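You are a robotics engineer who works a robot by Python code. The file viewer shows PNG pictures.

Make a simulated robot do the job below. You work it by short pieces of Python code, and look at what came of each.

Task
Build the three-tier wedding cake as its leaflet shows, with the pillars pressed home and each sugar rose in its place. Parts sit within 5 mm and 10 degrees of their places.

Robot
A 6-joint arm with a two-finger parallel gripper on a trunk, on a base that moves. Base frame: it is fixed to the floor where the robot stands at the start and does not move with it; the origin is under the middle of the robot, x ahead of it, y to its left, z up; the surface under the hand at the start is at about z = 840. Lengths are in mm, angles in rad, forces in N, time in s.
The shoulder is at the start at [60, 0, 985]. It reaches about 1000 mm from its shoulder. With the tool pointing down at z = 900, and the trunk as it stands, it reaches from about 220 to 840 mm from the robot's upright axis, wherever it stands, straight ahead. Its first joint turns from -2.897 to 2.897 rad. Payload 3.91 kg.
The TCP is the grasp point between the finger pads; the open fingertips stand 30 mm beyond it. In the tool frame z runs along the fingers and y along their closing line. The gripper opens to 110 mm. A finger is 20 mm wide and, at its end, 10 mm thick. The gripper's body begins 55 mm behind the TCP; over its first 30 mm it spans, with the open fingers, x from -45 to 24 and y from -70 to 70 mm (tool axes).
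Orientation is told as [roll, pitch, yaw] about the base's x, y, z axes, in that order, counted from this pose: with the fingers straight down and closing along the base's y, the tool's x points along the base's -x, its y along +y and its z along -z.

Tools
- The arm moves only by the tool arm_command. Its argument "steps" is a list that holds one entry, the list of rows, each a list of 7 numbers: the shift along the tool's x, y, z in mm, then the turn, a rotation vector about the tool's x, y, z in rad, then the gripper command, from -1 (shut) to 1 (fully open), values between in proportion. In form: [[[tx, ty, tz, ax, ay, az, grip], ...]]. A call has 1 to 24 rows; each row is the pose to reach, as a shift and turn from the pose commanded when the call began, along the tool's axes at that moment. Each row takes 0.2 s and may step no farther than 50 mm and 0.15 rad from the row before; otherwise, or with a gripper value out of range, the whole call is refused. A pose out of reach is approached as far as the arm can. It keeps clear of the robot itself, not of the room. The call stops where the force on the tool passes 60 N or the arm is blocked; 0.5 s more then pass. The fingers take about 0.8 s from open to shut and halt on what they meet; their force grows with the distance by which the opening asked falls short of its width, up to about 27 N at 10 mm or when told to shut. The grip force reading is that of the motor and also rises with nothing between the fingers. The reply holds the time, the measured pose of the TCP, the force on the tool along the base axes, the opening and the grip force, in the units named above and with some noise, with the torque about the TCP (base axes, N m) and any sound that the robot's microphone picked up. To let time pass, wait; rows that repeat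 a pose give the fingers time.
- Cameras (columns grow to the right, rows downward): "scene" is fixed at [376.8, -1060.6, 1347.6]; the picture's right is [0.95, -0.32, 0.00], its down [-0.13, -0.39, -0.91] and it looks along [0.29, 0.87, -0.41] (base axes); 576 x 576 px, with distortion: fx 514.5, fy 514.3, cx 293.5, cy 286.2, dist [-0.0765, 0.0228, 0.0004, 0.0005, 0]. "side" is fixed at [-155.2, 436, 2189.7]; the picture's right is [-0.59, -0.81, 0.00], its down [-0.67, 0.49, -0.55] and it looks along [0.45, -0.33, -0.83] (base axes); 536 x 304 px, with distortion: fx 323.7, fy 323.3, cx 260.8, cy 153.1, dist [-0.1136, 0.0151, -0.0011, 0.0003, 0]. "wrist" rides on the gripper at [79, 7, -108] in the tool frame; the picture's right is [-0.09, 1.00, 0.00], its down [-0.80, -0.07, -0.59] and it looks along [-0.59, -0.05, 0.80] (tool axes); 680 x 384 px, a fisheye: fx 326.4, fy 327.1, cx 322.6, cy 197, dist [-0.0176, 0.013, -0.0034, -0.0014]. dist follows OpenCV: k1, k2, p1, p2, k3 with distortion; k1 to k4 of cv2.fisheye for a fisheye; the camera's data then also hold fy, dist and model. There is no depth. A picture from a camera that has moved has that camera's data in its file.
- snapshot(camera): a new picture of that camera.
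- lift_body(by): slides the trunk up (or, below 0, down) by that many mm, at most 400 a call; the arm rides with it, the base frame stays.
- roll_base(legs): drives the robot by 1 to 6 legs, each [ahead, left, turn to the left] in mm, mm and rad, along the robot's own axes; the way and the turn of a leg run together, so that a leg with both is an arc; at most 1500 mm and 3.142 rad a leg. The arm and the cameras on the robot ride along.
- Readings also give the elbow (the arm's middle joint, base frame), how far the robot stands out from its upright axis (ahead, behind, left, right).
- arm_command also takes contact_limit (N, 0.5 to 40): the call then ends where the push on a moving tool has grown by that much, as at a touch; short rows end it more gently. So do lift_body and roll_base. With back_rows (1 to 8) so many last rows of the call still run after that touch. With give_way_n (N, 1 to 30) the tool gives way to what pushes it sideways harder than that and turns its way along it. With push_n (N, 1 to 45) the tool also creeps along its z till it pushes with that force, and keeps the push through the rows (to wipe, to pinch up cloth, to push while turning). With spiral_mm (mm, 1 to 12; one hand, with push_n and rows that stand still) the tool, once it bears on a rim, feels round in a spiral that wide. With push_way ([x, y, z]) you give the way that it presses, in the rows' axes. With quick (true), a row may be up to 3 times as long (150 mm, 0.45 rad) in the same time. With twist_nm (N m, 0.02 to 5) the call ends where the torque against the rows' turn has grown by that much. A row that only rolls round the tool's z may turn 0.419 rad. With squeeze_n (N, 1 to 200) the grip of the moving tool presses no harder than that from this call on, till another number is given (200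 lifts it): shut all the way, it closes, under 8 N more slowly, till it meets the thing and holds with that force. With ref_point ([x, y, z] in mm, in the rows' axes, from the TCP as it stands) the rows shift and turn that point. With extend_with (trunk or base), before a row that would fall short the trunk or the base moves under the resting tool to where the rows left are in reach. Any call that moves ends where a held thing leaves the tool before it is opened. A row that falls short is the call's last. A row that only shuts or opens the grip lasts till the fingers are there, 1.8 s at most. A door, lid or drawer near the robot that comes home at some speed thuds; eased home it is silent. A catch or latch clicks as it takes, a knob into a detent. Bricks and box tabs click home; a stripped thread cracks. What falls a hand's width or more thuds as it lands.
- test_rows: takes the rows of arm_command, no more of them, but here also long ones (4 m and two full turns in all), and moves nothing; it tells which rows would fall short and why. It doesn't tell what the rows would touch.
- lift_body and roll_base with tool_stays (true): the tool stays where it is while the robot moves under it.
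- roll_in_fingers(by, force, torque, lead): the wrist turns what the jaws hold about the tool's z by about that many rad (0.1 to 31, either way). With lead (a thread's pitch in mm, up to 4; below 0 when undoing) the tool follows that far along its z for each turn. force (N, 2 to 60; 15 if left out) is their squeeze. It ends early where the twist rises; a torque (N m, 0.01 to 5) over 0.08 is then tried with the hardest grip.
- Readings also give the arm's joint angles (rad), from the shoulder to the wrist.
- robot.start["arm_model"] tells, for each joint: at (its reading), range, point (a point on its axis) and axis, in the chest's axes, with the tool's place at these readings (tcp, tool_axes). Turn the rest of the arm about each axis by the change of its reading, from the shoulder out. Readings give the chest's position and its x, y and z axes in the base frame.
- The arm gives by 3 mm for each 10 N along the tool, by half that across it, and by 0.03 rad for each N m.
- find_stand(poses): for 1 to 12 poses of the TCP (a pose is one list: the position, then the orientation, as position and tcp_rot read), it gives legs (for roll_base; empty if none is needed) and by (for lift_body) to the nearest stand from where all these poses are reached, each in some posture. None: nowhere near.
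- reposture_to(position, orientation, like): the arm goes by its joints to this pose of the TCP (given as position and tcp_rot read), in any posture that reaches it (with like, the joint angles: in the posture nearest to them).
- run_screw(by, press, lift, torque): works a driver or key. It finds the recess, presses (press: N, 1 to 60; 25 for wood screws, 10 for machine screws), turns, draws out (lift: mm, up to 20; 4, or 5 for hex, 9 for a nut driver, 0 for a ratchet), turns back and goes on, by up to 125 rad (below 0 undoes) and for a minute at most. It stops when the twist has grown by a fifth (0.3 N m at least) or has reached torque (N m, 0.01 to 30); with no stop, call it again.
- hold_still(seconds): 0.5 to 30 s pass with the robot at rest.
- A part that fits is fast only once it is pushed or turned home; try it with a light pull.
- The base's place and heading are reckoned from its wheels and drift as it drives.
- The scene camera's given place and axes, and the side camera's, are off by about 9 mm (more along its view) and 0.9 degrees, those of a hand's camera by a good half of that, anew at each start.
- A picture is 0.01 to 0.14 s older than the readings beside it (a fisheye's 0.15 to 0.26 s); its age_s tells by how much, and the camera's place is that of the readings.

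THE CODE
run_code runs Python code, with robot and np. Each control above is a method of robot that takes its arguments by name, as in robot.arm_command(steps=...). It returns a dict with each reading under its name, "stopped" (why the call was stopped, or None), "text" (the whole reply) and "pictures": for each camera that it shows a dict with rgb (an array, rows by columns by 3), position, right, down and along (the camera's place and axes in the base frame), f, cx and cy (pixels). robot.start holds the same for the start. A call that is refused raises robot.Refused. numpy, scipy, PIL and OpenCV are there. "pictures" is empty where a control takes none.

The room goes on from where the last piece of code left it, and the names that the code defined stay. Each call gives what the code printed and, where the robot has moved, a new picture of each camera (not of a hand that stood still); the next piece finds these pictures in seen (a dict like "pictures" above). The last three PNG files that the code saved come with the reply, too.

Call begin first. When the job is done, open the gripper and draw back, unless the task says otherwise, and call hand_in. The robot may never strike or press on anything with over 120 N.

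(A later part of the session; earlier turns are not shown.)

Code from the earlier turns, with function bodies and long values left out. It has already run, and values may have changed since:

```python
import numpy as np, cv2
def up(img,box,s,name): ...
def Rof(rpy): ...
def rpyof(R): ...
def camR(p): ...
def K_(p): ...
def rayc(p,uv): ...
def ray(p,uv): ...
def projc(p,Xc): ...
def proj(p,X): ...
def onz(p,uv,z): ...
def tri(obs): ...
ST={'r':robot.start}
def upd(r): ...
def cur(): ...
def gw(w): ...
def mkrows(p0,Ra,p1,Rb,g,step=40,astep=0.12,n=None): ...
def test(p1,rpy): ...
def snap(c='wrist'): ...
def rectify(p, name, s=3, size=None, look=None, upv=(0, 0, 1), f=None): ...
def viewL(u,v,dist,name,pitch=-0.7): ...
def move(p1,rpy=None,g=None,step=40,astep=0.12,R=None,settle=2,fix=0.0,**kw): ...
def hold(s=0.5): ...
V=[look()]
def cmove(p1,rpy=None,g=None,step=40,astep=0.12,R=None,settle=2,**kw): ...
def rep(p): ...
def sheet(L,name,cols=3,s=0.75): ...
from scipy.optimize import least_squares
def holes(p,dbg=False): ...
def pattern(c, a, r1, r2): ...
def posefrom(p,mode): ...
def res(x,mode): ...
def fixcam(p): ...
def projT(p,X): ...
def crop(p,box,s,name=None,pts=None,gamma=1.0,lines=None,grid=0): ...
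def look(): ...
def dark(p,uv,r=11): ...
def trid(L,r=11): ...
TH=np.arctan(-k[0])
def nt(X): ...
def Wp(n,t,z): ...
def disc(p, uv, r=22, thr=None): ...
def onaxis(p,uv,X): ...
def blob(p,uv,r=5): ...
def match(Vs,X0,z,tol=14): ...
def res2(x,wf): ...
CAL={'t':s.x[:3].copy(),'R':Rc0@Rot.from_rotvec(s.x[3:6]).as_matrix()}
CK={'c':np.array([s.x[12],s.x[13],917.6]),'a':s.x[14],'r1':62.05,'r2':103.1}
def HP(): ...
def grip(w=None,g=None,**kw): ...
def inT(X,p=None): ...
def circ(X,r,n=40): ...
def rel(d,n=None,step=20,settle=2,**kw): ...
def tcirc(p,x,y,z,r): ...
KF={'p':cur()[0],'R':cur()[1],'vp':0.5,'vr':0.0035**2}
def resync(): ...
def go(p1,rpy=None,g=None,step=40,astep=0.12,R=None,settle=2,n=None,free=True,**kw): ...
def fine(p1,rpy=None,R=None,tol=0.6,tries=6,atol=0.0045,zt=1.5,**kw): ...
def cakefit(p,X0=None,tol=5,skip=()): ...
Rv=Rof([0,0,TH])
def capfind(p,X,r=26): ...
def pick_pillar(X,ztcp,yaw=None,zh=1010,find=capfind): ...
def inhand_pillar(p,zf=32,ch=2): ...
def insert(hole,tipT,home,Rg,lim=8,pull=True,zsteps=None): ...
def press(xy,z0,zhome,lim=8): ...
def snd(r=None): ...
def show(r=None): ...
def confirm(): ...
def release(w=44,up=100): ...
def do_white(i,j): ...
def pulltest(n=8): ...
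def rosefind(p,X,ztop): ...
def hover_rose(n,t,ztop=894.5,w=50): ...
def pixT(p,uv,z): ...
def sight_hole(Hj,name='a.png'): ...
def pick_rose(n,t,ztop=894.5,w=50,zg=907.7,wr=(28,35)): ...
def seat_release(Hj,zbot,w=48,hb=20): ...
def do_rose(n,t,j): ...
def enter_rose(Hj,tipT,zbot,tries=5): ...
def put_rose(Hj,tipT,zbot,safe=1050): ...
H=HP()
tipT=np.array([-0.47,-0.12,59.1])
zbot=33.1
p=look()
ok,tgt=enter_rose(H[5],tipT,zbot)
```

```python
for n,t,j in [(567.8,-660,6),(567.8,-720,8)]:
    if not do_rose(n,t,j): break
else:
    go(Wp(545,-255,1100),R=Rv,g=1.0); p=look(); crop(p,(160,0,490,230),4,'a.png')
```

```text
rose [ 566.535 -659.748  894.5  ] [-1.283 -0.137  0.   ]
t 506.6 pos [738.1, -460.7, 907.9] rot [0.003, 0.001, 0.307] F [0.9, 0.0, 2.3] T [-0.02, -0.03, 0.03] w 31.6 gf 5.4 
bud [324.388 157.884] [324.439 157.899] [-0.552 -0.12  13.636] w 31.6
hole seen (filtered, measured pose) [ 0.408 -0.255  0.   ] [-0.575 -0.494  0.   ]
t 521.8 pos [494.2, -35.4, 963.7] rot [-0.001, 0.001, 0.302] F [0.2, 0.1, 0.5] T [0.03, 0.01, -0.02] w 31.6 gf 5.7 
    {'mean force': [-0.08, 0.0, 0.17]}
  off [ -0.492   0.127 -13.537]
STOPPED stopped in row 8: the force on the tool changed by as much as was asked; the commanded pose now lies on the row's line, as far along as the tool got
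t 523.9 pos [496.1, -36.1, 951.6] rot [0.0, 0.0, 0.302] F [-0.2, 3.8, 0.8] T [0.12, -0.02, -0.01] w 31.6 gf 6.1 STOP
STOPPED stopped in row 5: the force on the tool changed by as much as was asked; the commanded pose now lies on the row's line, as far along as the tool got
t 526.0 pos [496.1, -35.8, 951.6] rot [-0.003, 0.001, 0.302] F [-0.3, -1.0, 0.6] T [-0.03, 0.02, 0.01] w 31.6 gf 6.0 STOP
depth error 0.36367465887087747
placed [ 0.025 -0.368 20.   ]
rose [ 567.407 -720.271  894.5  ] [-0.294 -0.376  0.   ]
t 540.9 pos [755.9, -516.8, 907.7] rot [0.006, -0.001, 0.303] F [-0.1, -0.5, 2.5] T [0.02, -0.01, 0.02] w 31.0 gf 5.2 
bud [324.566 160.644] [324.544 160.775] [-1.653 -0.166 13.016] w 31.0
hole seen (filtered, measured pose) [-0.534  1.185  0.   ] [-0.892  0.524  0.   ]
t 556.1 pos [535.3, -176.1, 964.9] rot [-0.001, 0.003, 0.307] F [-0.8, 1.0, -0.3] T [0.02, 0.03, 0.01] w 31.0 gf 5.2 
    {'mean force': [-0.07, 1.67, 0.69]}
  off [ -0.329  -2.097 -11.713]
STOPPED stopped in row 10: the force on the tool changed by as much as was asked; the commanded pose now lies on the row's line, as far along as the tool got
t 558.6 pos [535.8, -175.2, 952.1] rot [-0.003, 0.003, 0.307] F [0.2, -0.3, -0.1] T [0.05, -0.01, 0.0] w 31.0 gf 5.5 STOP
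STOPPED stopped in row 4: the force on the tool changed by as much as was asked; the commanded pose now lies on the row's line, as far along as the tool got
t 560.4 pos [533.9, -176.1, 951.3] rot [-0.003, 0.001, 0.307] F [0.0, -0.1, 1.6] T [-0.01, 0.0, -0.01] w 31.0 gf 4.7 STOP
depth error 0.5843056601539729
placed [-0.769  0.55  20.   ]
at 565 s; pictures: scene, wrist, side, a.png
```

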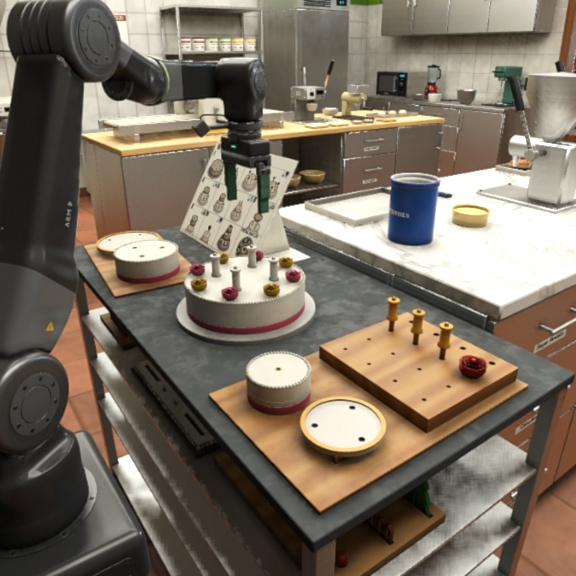

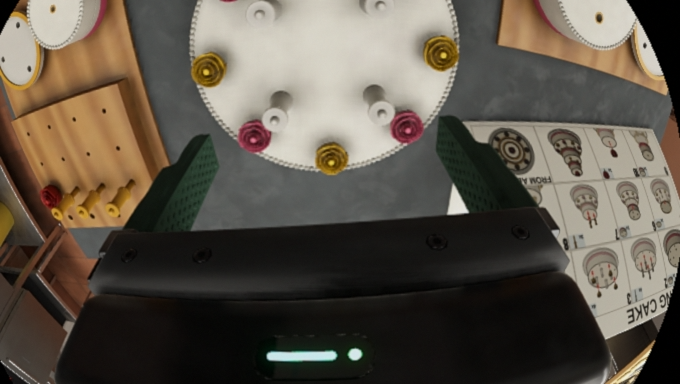

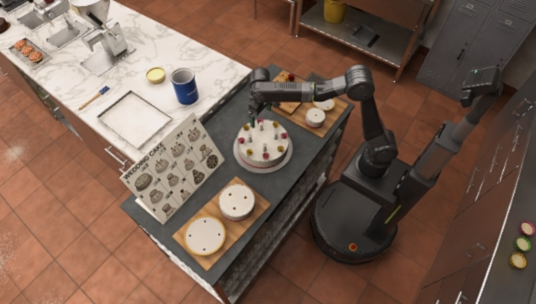

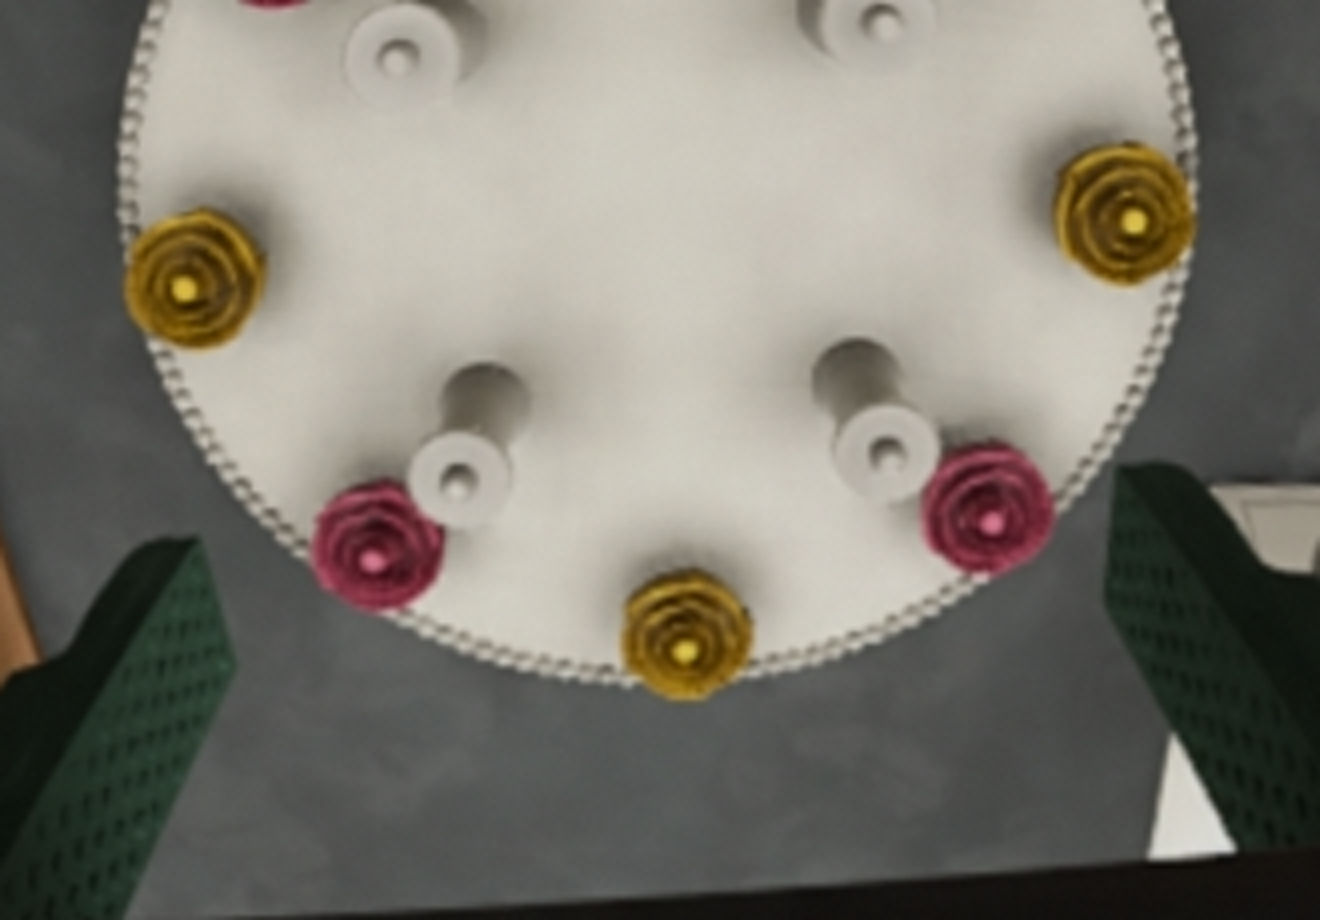

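```python
SP=[]
go(Wp(470,-560,1050),R=Rv)
for q,rpy in [((445,-690,945),[0,0,TH]),((385,-690,935),[0,-0.55,TH]),((480,-660,935),[0,-0.7,TH-2.3])]:
    print(test(Wp(*q),rpy))
go(Wp(445,-690,945),[0,0,TH]); SP.append(look())
go(Wp(385,-690,935),[0,-0.55,TH]); SP.append(look())
crop(SP[0],(190,0,470,230),5,'a.png',gamma=1.0,grid=20);
crop(SP[1],(190,0,470,230),5,'b.png',gamma=1.0,grid=20);
```

```text
every row is in reach
every row is in reach
every row is in reach
at 572 s; pictures: scene, wrist, side, a.png, b.png
```

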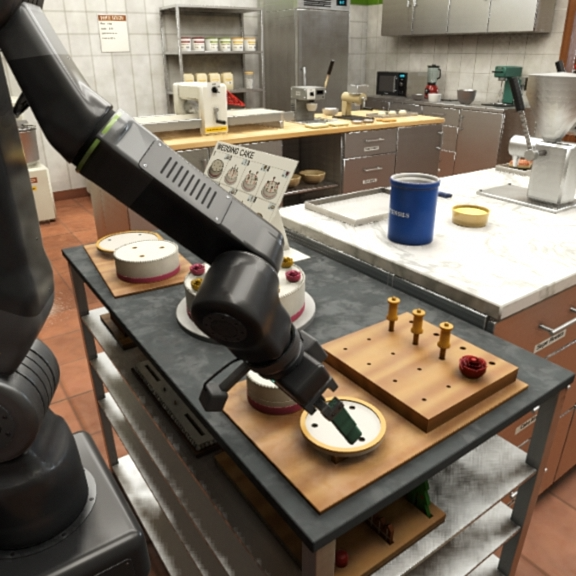

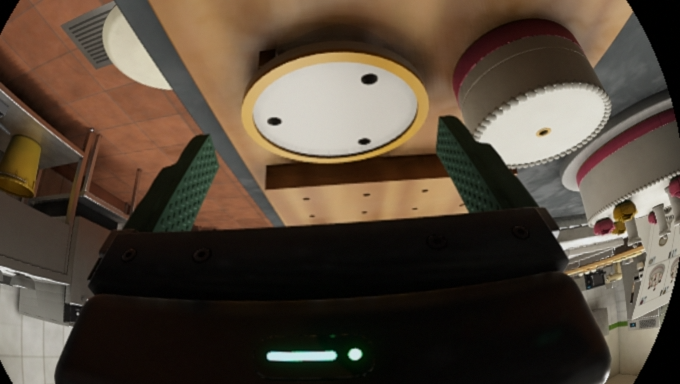

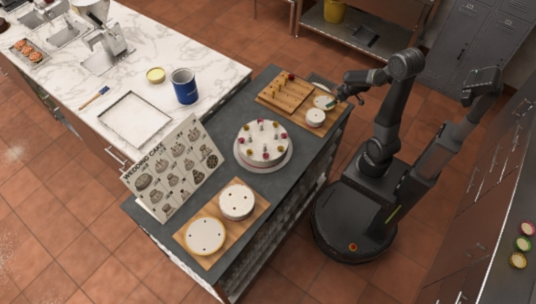

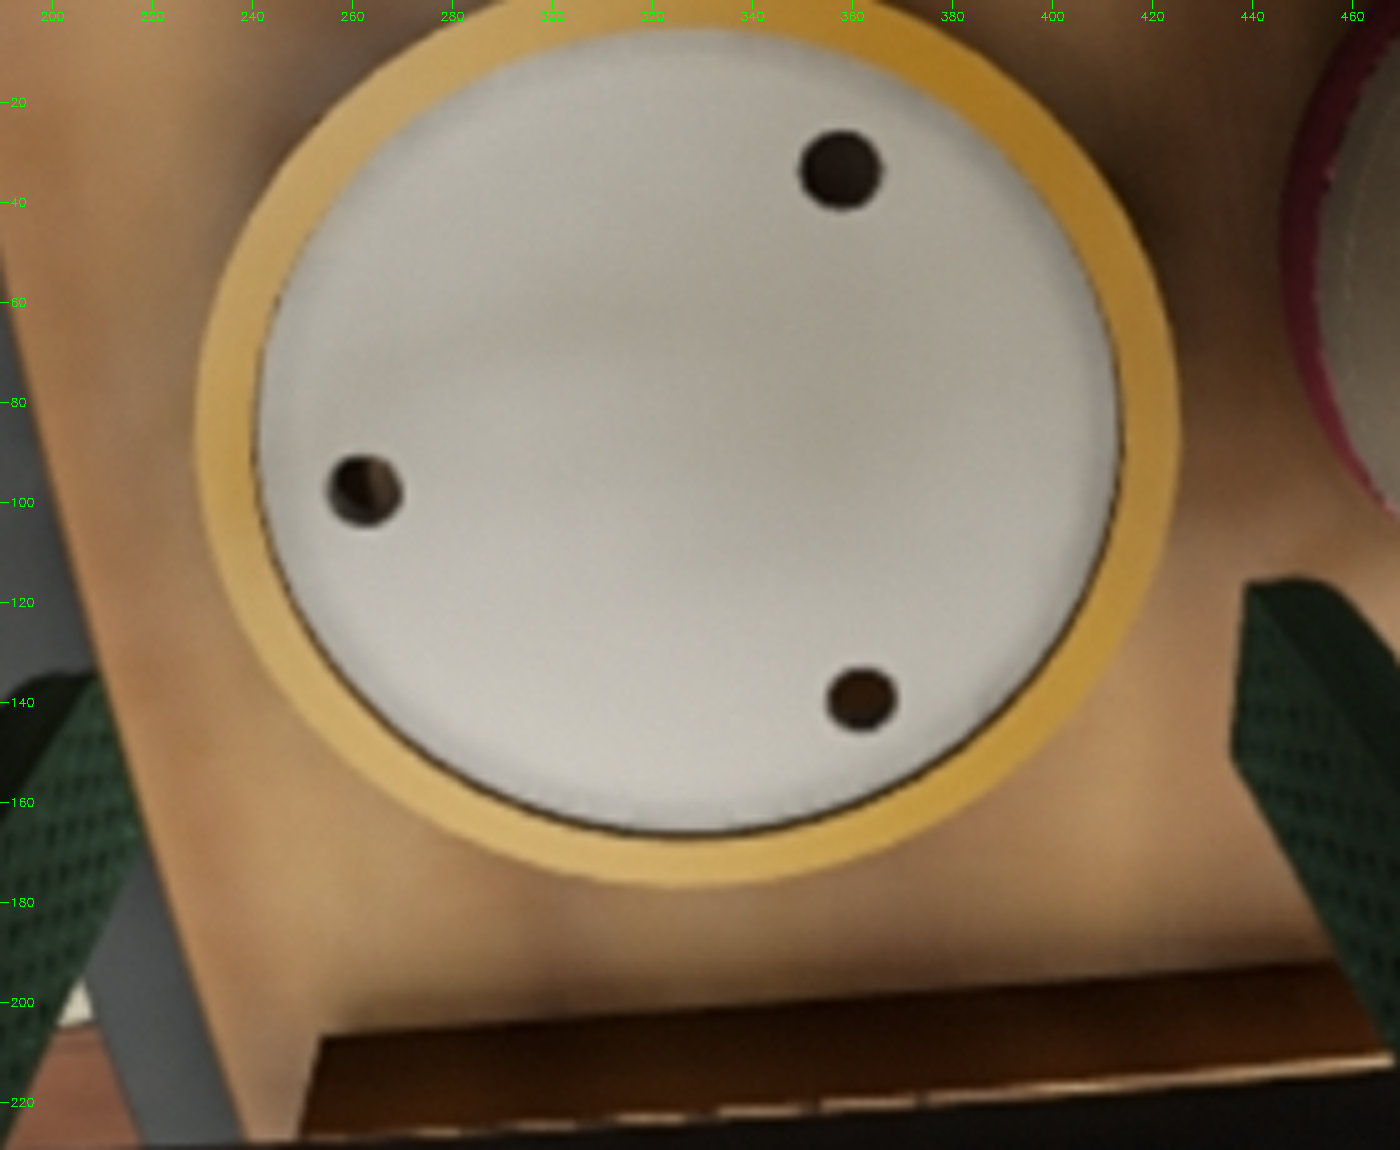

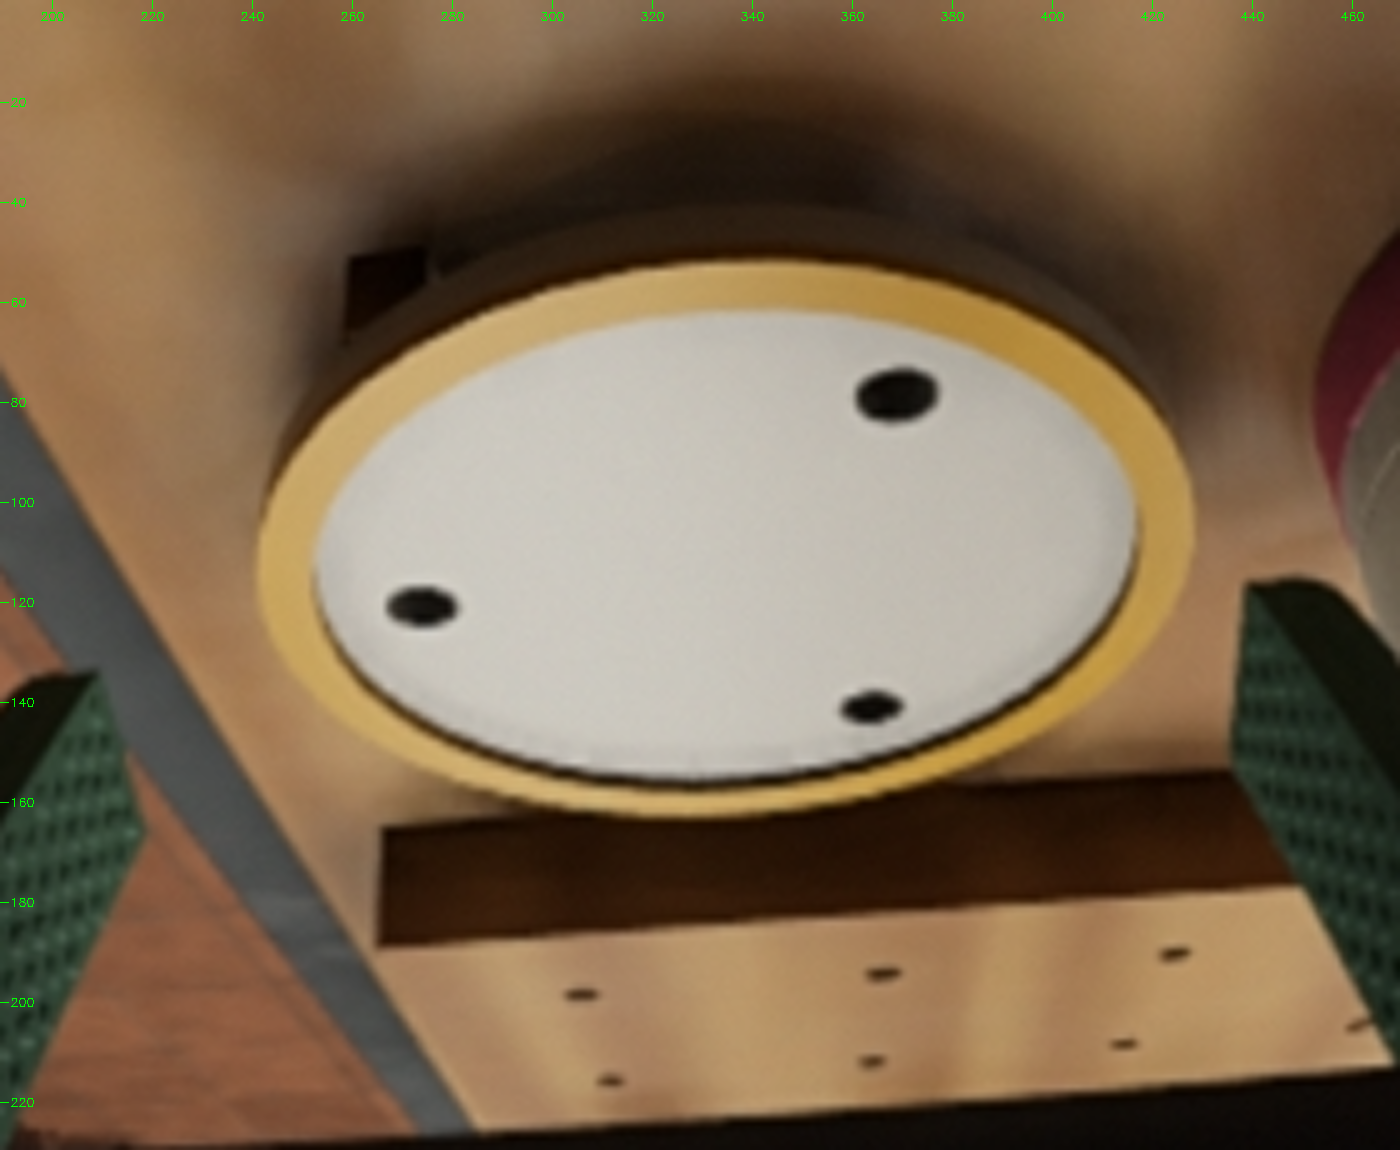

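```python
sh=[trid([(SP[0],(358,33.5)),(SP[1],(369,78.5))],11),trid([(SP[0],(262.5,98)),(SP[1],(274,121))],11),trid([(SP[0],(362,139.5)),(SP[1],(364,141))],9)]
for m in sh: print(nt(m[0]),m[1])
sh=np.array([m[0] for m in sh]); sc_=sh.mean(0); print(nt(sc_),np.linalg.norm(sh-sc_,axis=1),np.degrees(np.arctan2(*(sh-sc_)[:,1::-1].T)))
def fitcirc(obs,x0,fixz=None):
    def f(x):
        z=fixz if fixz is not None else x[3]
        return np.concatenate([np.linalg.norm(onz(p,uv,z)[:,:2]-x[:2],axis=1)-x[2] for p,uv in obs])
    s=least_squares(f,x0 if fixz is None else x0[:3]); return s.x,np.abs(s.fun).max()
outer=[(SP[0],[(228.3,86),(425.7,86),(327,177),(260,19),(400,22)][:3]),(SP[1],[(241,111),(428.5,104),(340,51.5),(328,163.3)])]
inner=[(SP[0],[(240,86),(414.5,88),(327,167.7),(327,5)]),(SP[1],[(252.3,112),(417.7,105),(340,61.5),(328,157.5)])]
for o in(outer,inner):
    x,e=fitcirc(o,[*sc_[:2],58,868]); print(nt([x[0],x[1],x[3]]),x[2],e)
xo=fitcirc(outer,[*sc_[:2],58,868])[0]
def z_on_cyl(p,uv,c,r,far=False):
    d=ray(p,uv)[0]; o=p['position']; a=d[:2]@d[:2]; q=o[:2]-c[:2]; b=q@d[:2]; s=(-b+(1 if far else -1)*np.sqrt(b*b-a*(q@q-r*r)))/a; return (o+s*d)[2]
print('outer top',z_on_cyl(SP[1],(340,51.5),xo,xo[2]),'gold bottom',z_on_cyl(SP[1],(340,48.5),xo,xo[2]),'bottom',z_on_cyl(SP[1],(340,40),xo,xo[2]))
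xi=fitcirc(inner,[*sc_[:2],58,868])[0]
print('inner top',z_on_cyl(SP[1],(328,157.5),xi,xi[2],True),'inner bottom',z_on_cyl(SP[1],(328,154.3),xi,xi[2],True))
print('bar end',nt(onz(SP[1],[(259,51),(275,49)],845)))
X,e=tri([(SP[0],(253.5,207)),(SP[1],(266,165.3))]); print('rack foot',nt(X),e)
X,e=tri([(SP[0],(249,227)),(SP[1],(265,189))]); print('rack top',nt(X),e)
crop(SP[1],(230,20,440,110),7,'a.png',gamma=0.45,grid=20);
crop(SP[1],(440,0,630,180),6,'b.png',gamma=0.7,grid=20);
crop(seen['scene'],(290,390,400,480),10,'c.png',gamma=0.6,grid=20);
```

```text
[ 405.191 -665.027  866.006] [array([-0.4,  0. ]), array([ 0.4, -0. ])]
[ 439.287 -725.717  866.804] [array([-0.1,  0. ]), array([ 0.1, -0. ])]
[ 473.595 -665.377  868.898] [array([ 0., -0.]), array([-0.,  0.])]
[ 439.358 -685.374  867.236] [39.785 40.346 39.684] [166.613 -72.713  47.675]
[ 439.938 -685.495  870.066] 60.35571302607808 0.7974524309326867
[ 440.055 -685.372  868.941] 53.15765177256814 0.6925016810179656
outer top 869.6601449458155 gold bottom 867.4336101895104 bottom 860.8691336701602
inner top 868.7063710210375 inner bottom 865.8512401194812
bar end [[ 396.053 -727.153  845.   ]
 [ 396.166 -717.617  845.   ]]
rack foot [ 539.492 -754.888  846.991] [array([ 0.2, -0. ]), array([-0.2,  0. ])]
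rack top [ 540.277 -755.119  871.151] [array([-0.2,  0. ]), array([ 0.2, -0. ])]
at 572 s; pictures: a.png, b.png, c.png
```

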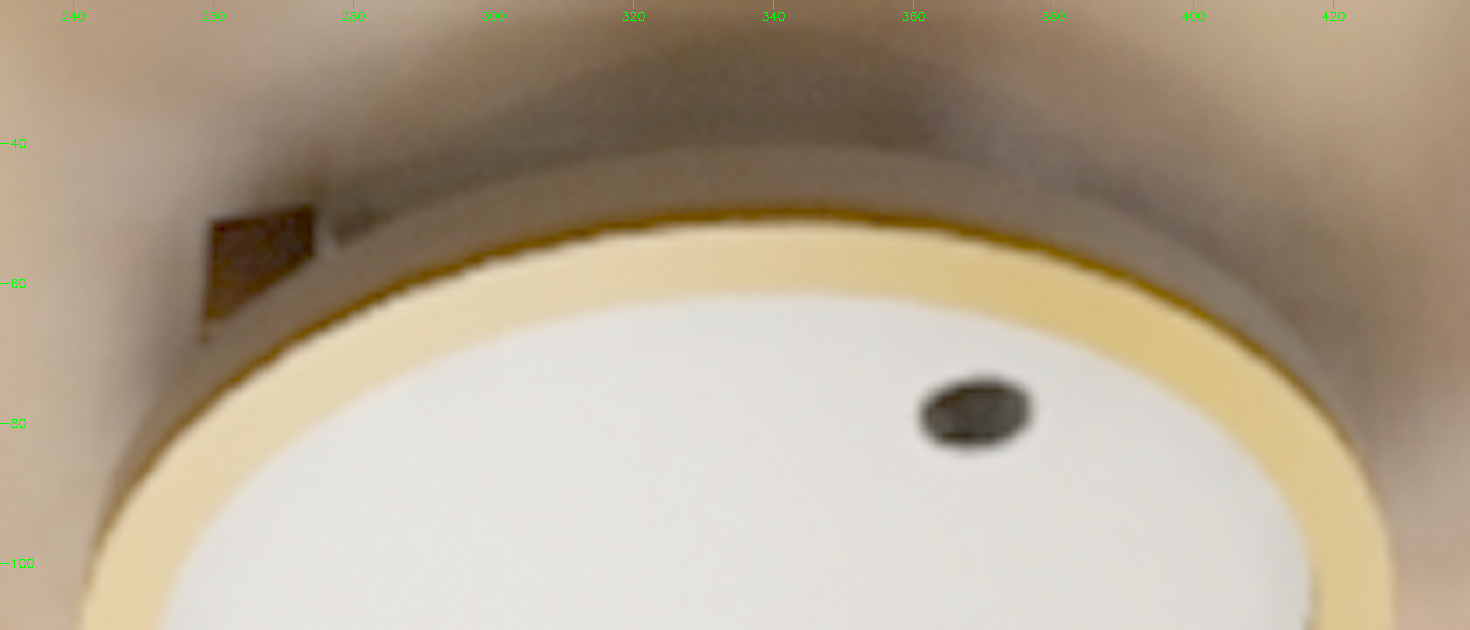

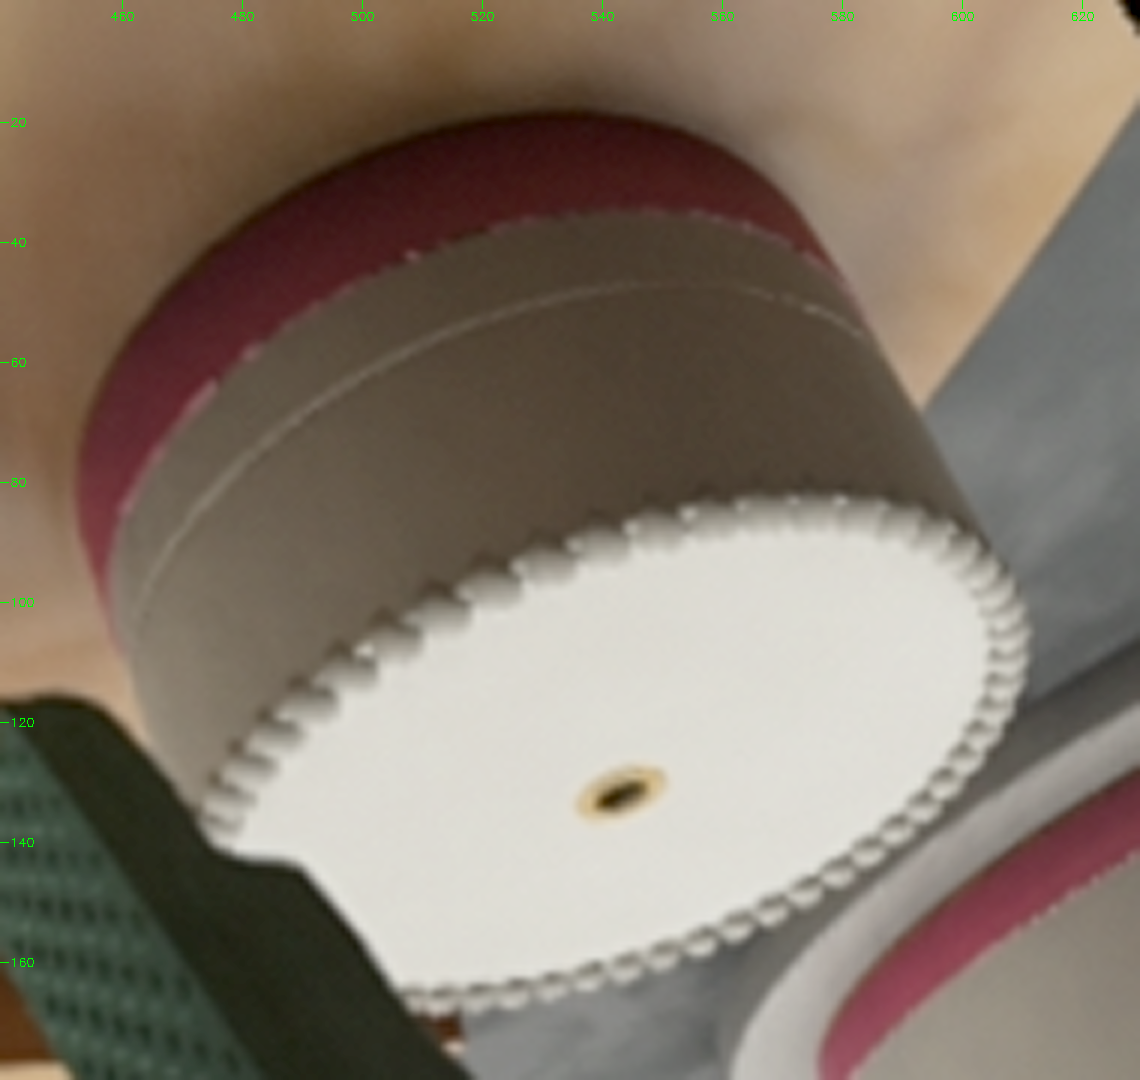

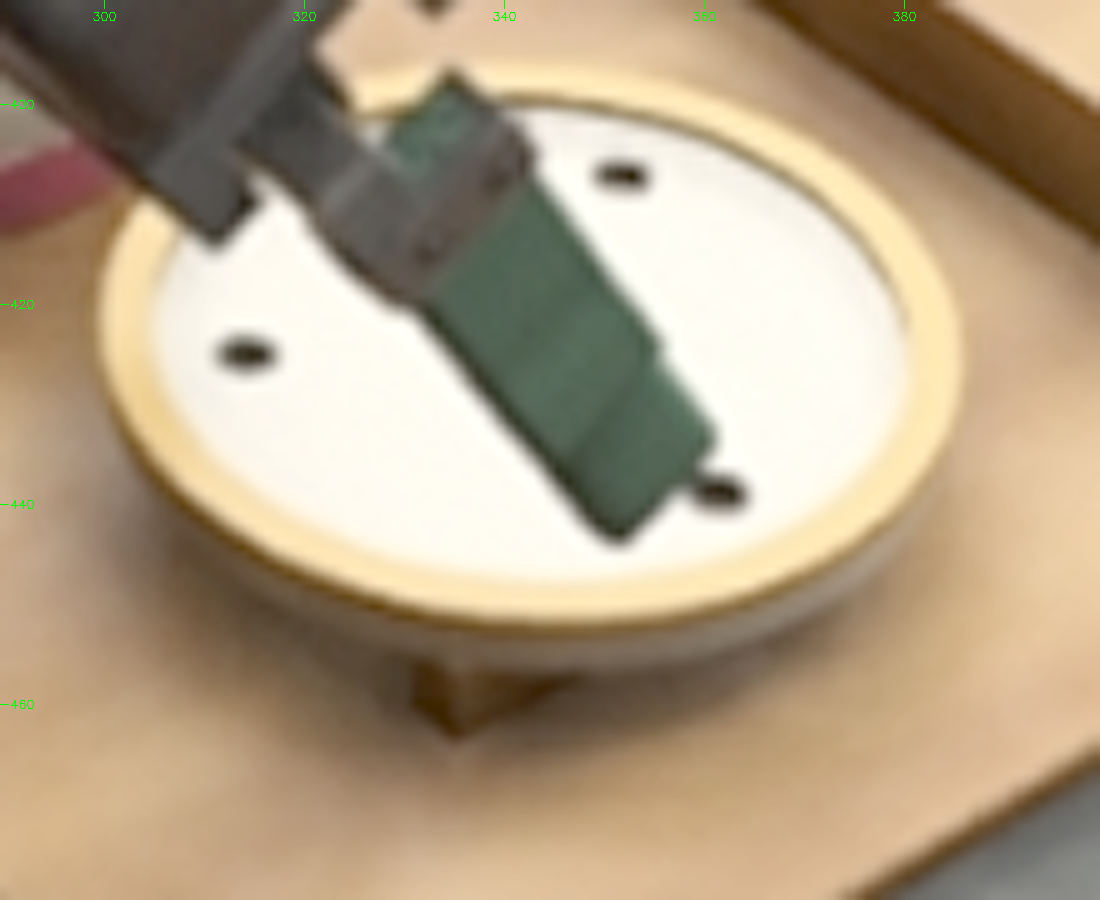

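```python
def pixX(p,uv,x):
    d=rayc(p,uv)@CAL['R'].T; return (CAL['t']+d*((x-CAL['t'][0])/d[:,0])[:,None])
print(pixX(V[7],[(438.7,116.3),(453,116),(460,120),(475,140),(489,143),(500,157),(535,207)],9.5))
print(pixX(V[7],[(209.7,134.3),(193,137),(177,162),(162,168),(123,230)],9.5))
go(Wp(440,-600,1100),R=Rv)
go(Wp(430,-520,1160),R=Rv)
r=upd(robot.roll_base(legs=[[-25,0,0],[0,640,0]])); show(); print(r['robot x, y, heading'],nt([*r['robot x, y, heading'][:2],0])); resync()
```

```text
[[  9.5    56.054  30.043]
 [  9.5    63.656  30.14 ]
 [  9.5    65.56   25.306]
 [  9.5    64.748   4.732]
 [  9.5    70.31    1.797]
 [  9.5    70.01   -9.776]
 [  9.5    68.758 -41.053]]
[[  9.5   -55.835  29.265]
 [  9.5   -64.958  28.752]
 [  9.5   -64.159   4.523]
 [  9.5   -70.403   0.76 ]
 [  9.5   -69.712 -39.222]]
t 579.3 pos [344.7, 221.8, 1160.0] rot [0.002, -0.001, 0.305] F [-0.2, -0.5, -0.1] T [0.02, 0.02, -0.03] w 110.4 gf 0.0 
[-79.5, 88.2, 0.317] [-49.509 107.927   0.   ]
at 579 s; pictures: scene, wrist, side
```

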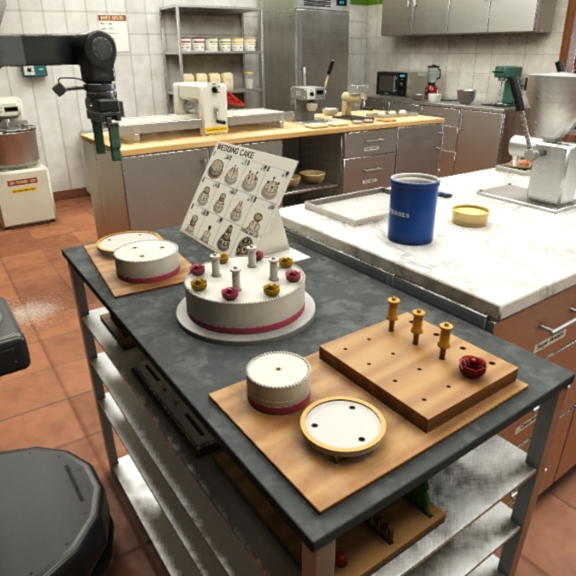

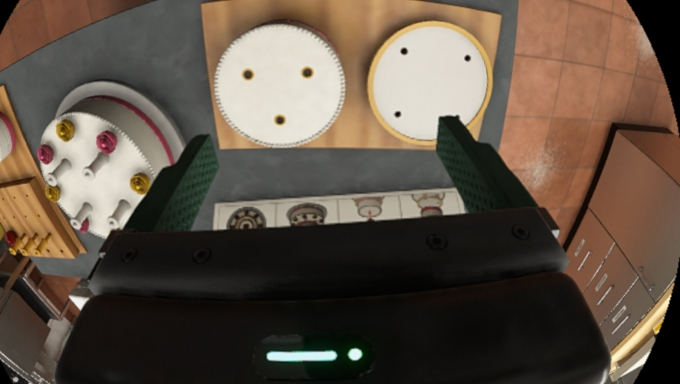

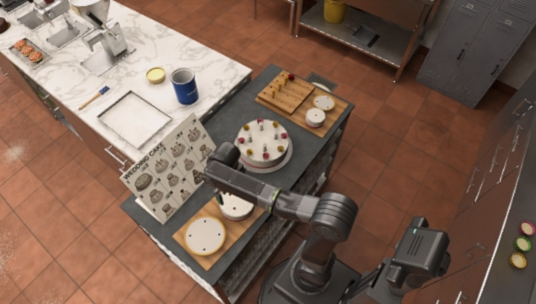

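```python
BP=[]
for q,rpy in [((465,250,1010),[0,0,TH]),((400,250,925),[0,-0.6,TH]),((390,60,975),[0,-0.55,TH]),((445,60,1020),[0,0,TH])]:
    print(test(Wp(*q),rpy))
go(Wp(465,250,1010),[0,0,TH]); BP.append(look())
go(Wp(400,250,930),[0,-0.6,TH]); BP.append(look()); print(ST['r']['joint angles'])
go(Wp(400,250,990)); go(Wp(380,60,985),[0,-0.55,TH]); BP.append(look())
go(Wp(445,60,1020),[0,0,TH]); BP.append(look())
sheet(BP,'a.png',2,1.0)
crop(BP[1],(150,0,510,230),4,'b.png',gamma=0.55,grid=20);
crop(BP[2],(150,0,510,230),4,'c.png',gamma=0.7,grid=20);
```

```text
every row is in reach
every row is in reach
every row is in reach
every row is in reach
[-0.461, 0.377, 0.0, 2.232, -1.606, 0.265, 2.011]
at 590 s; pictures: scene, wrist, side, a.png, b.png, c.png
```

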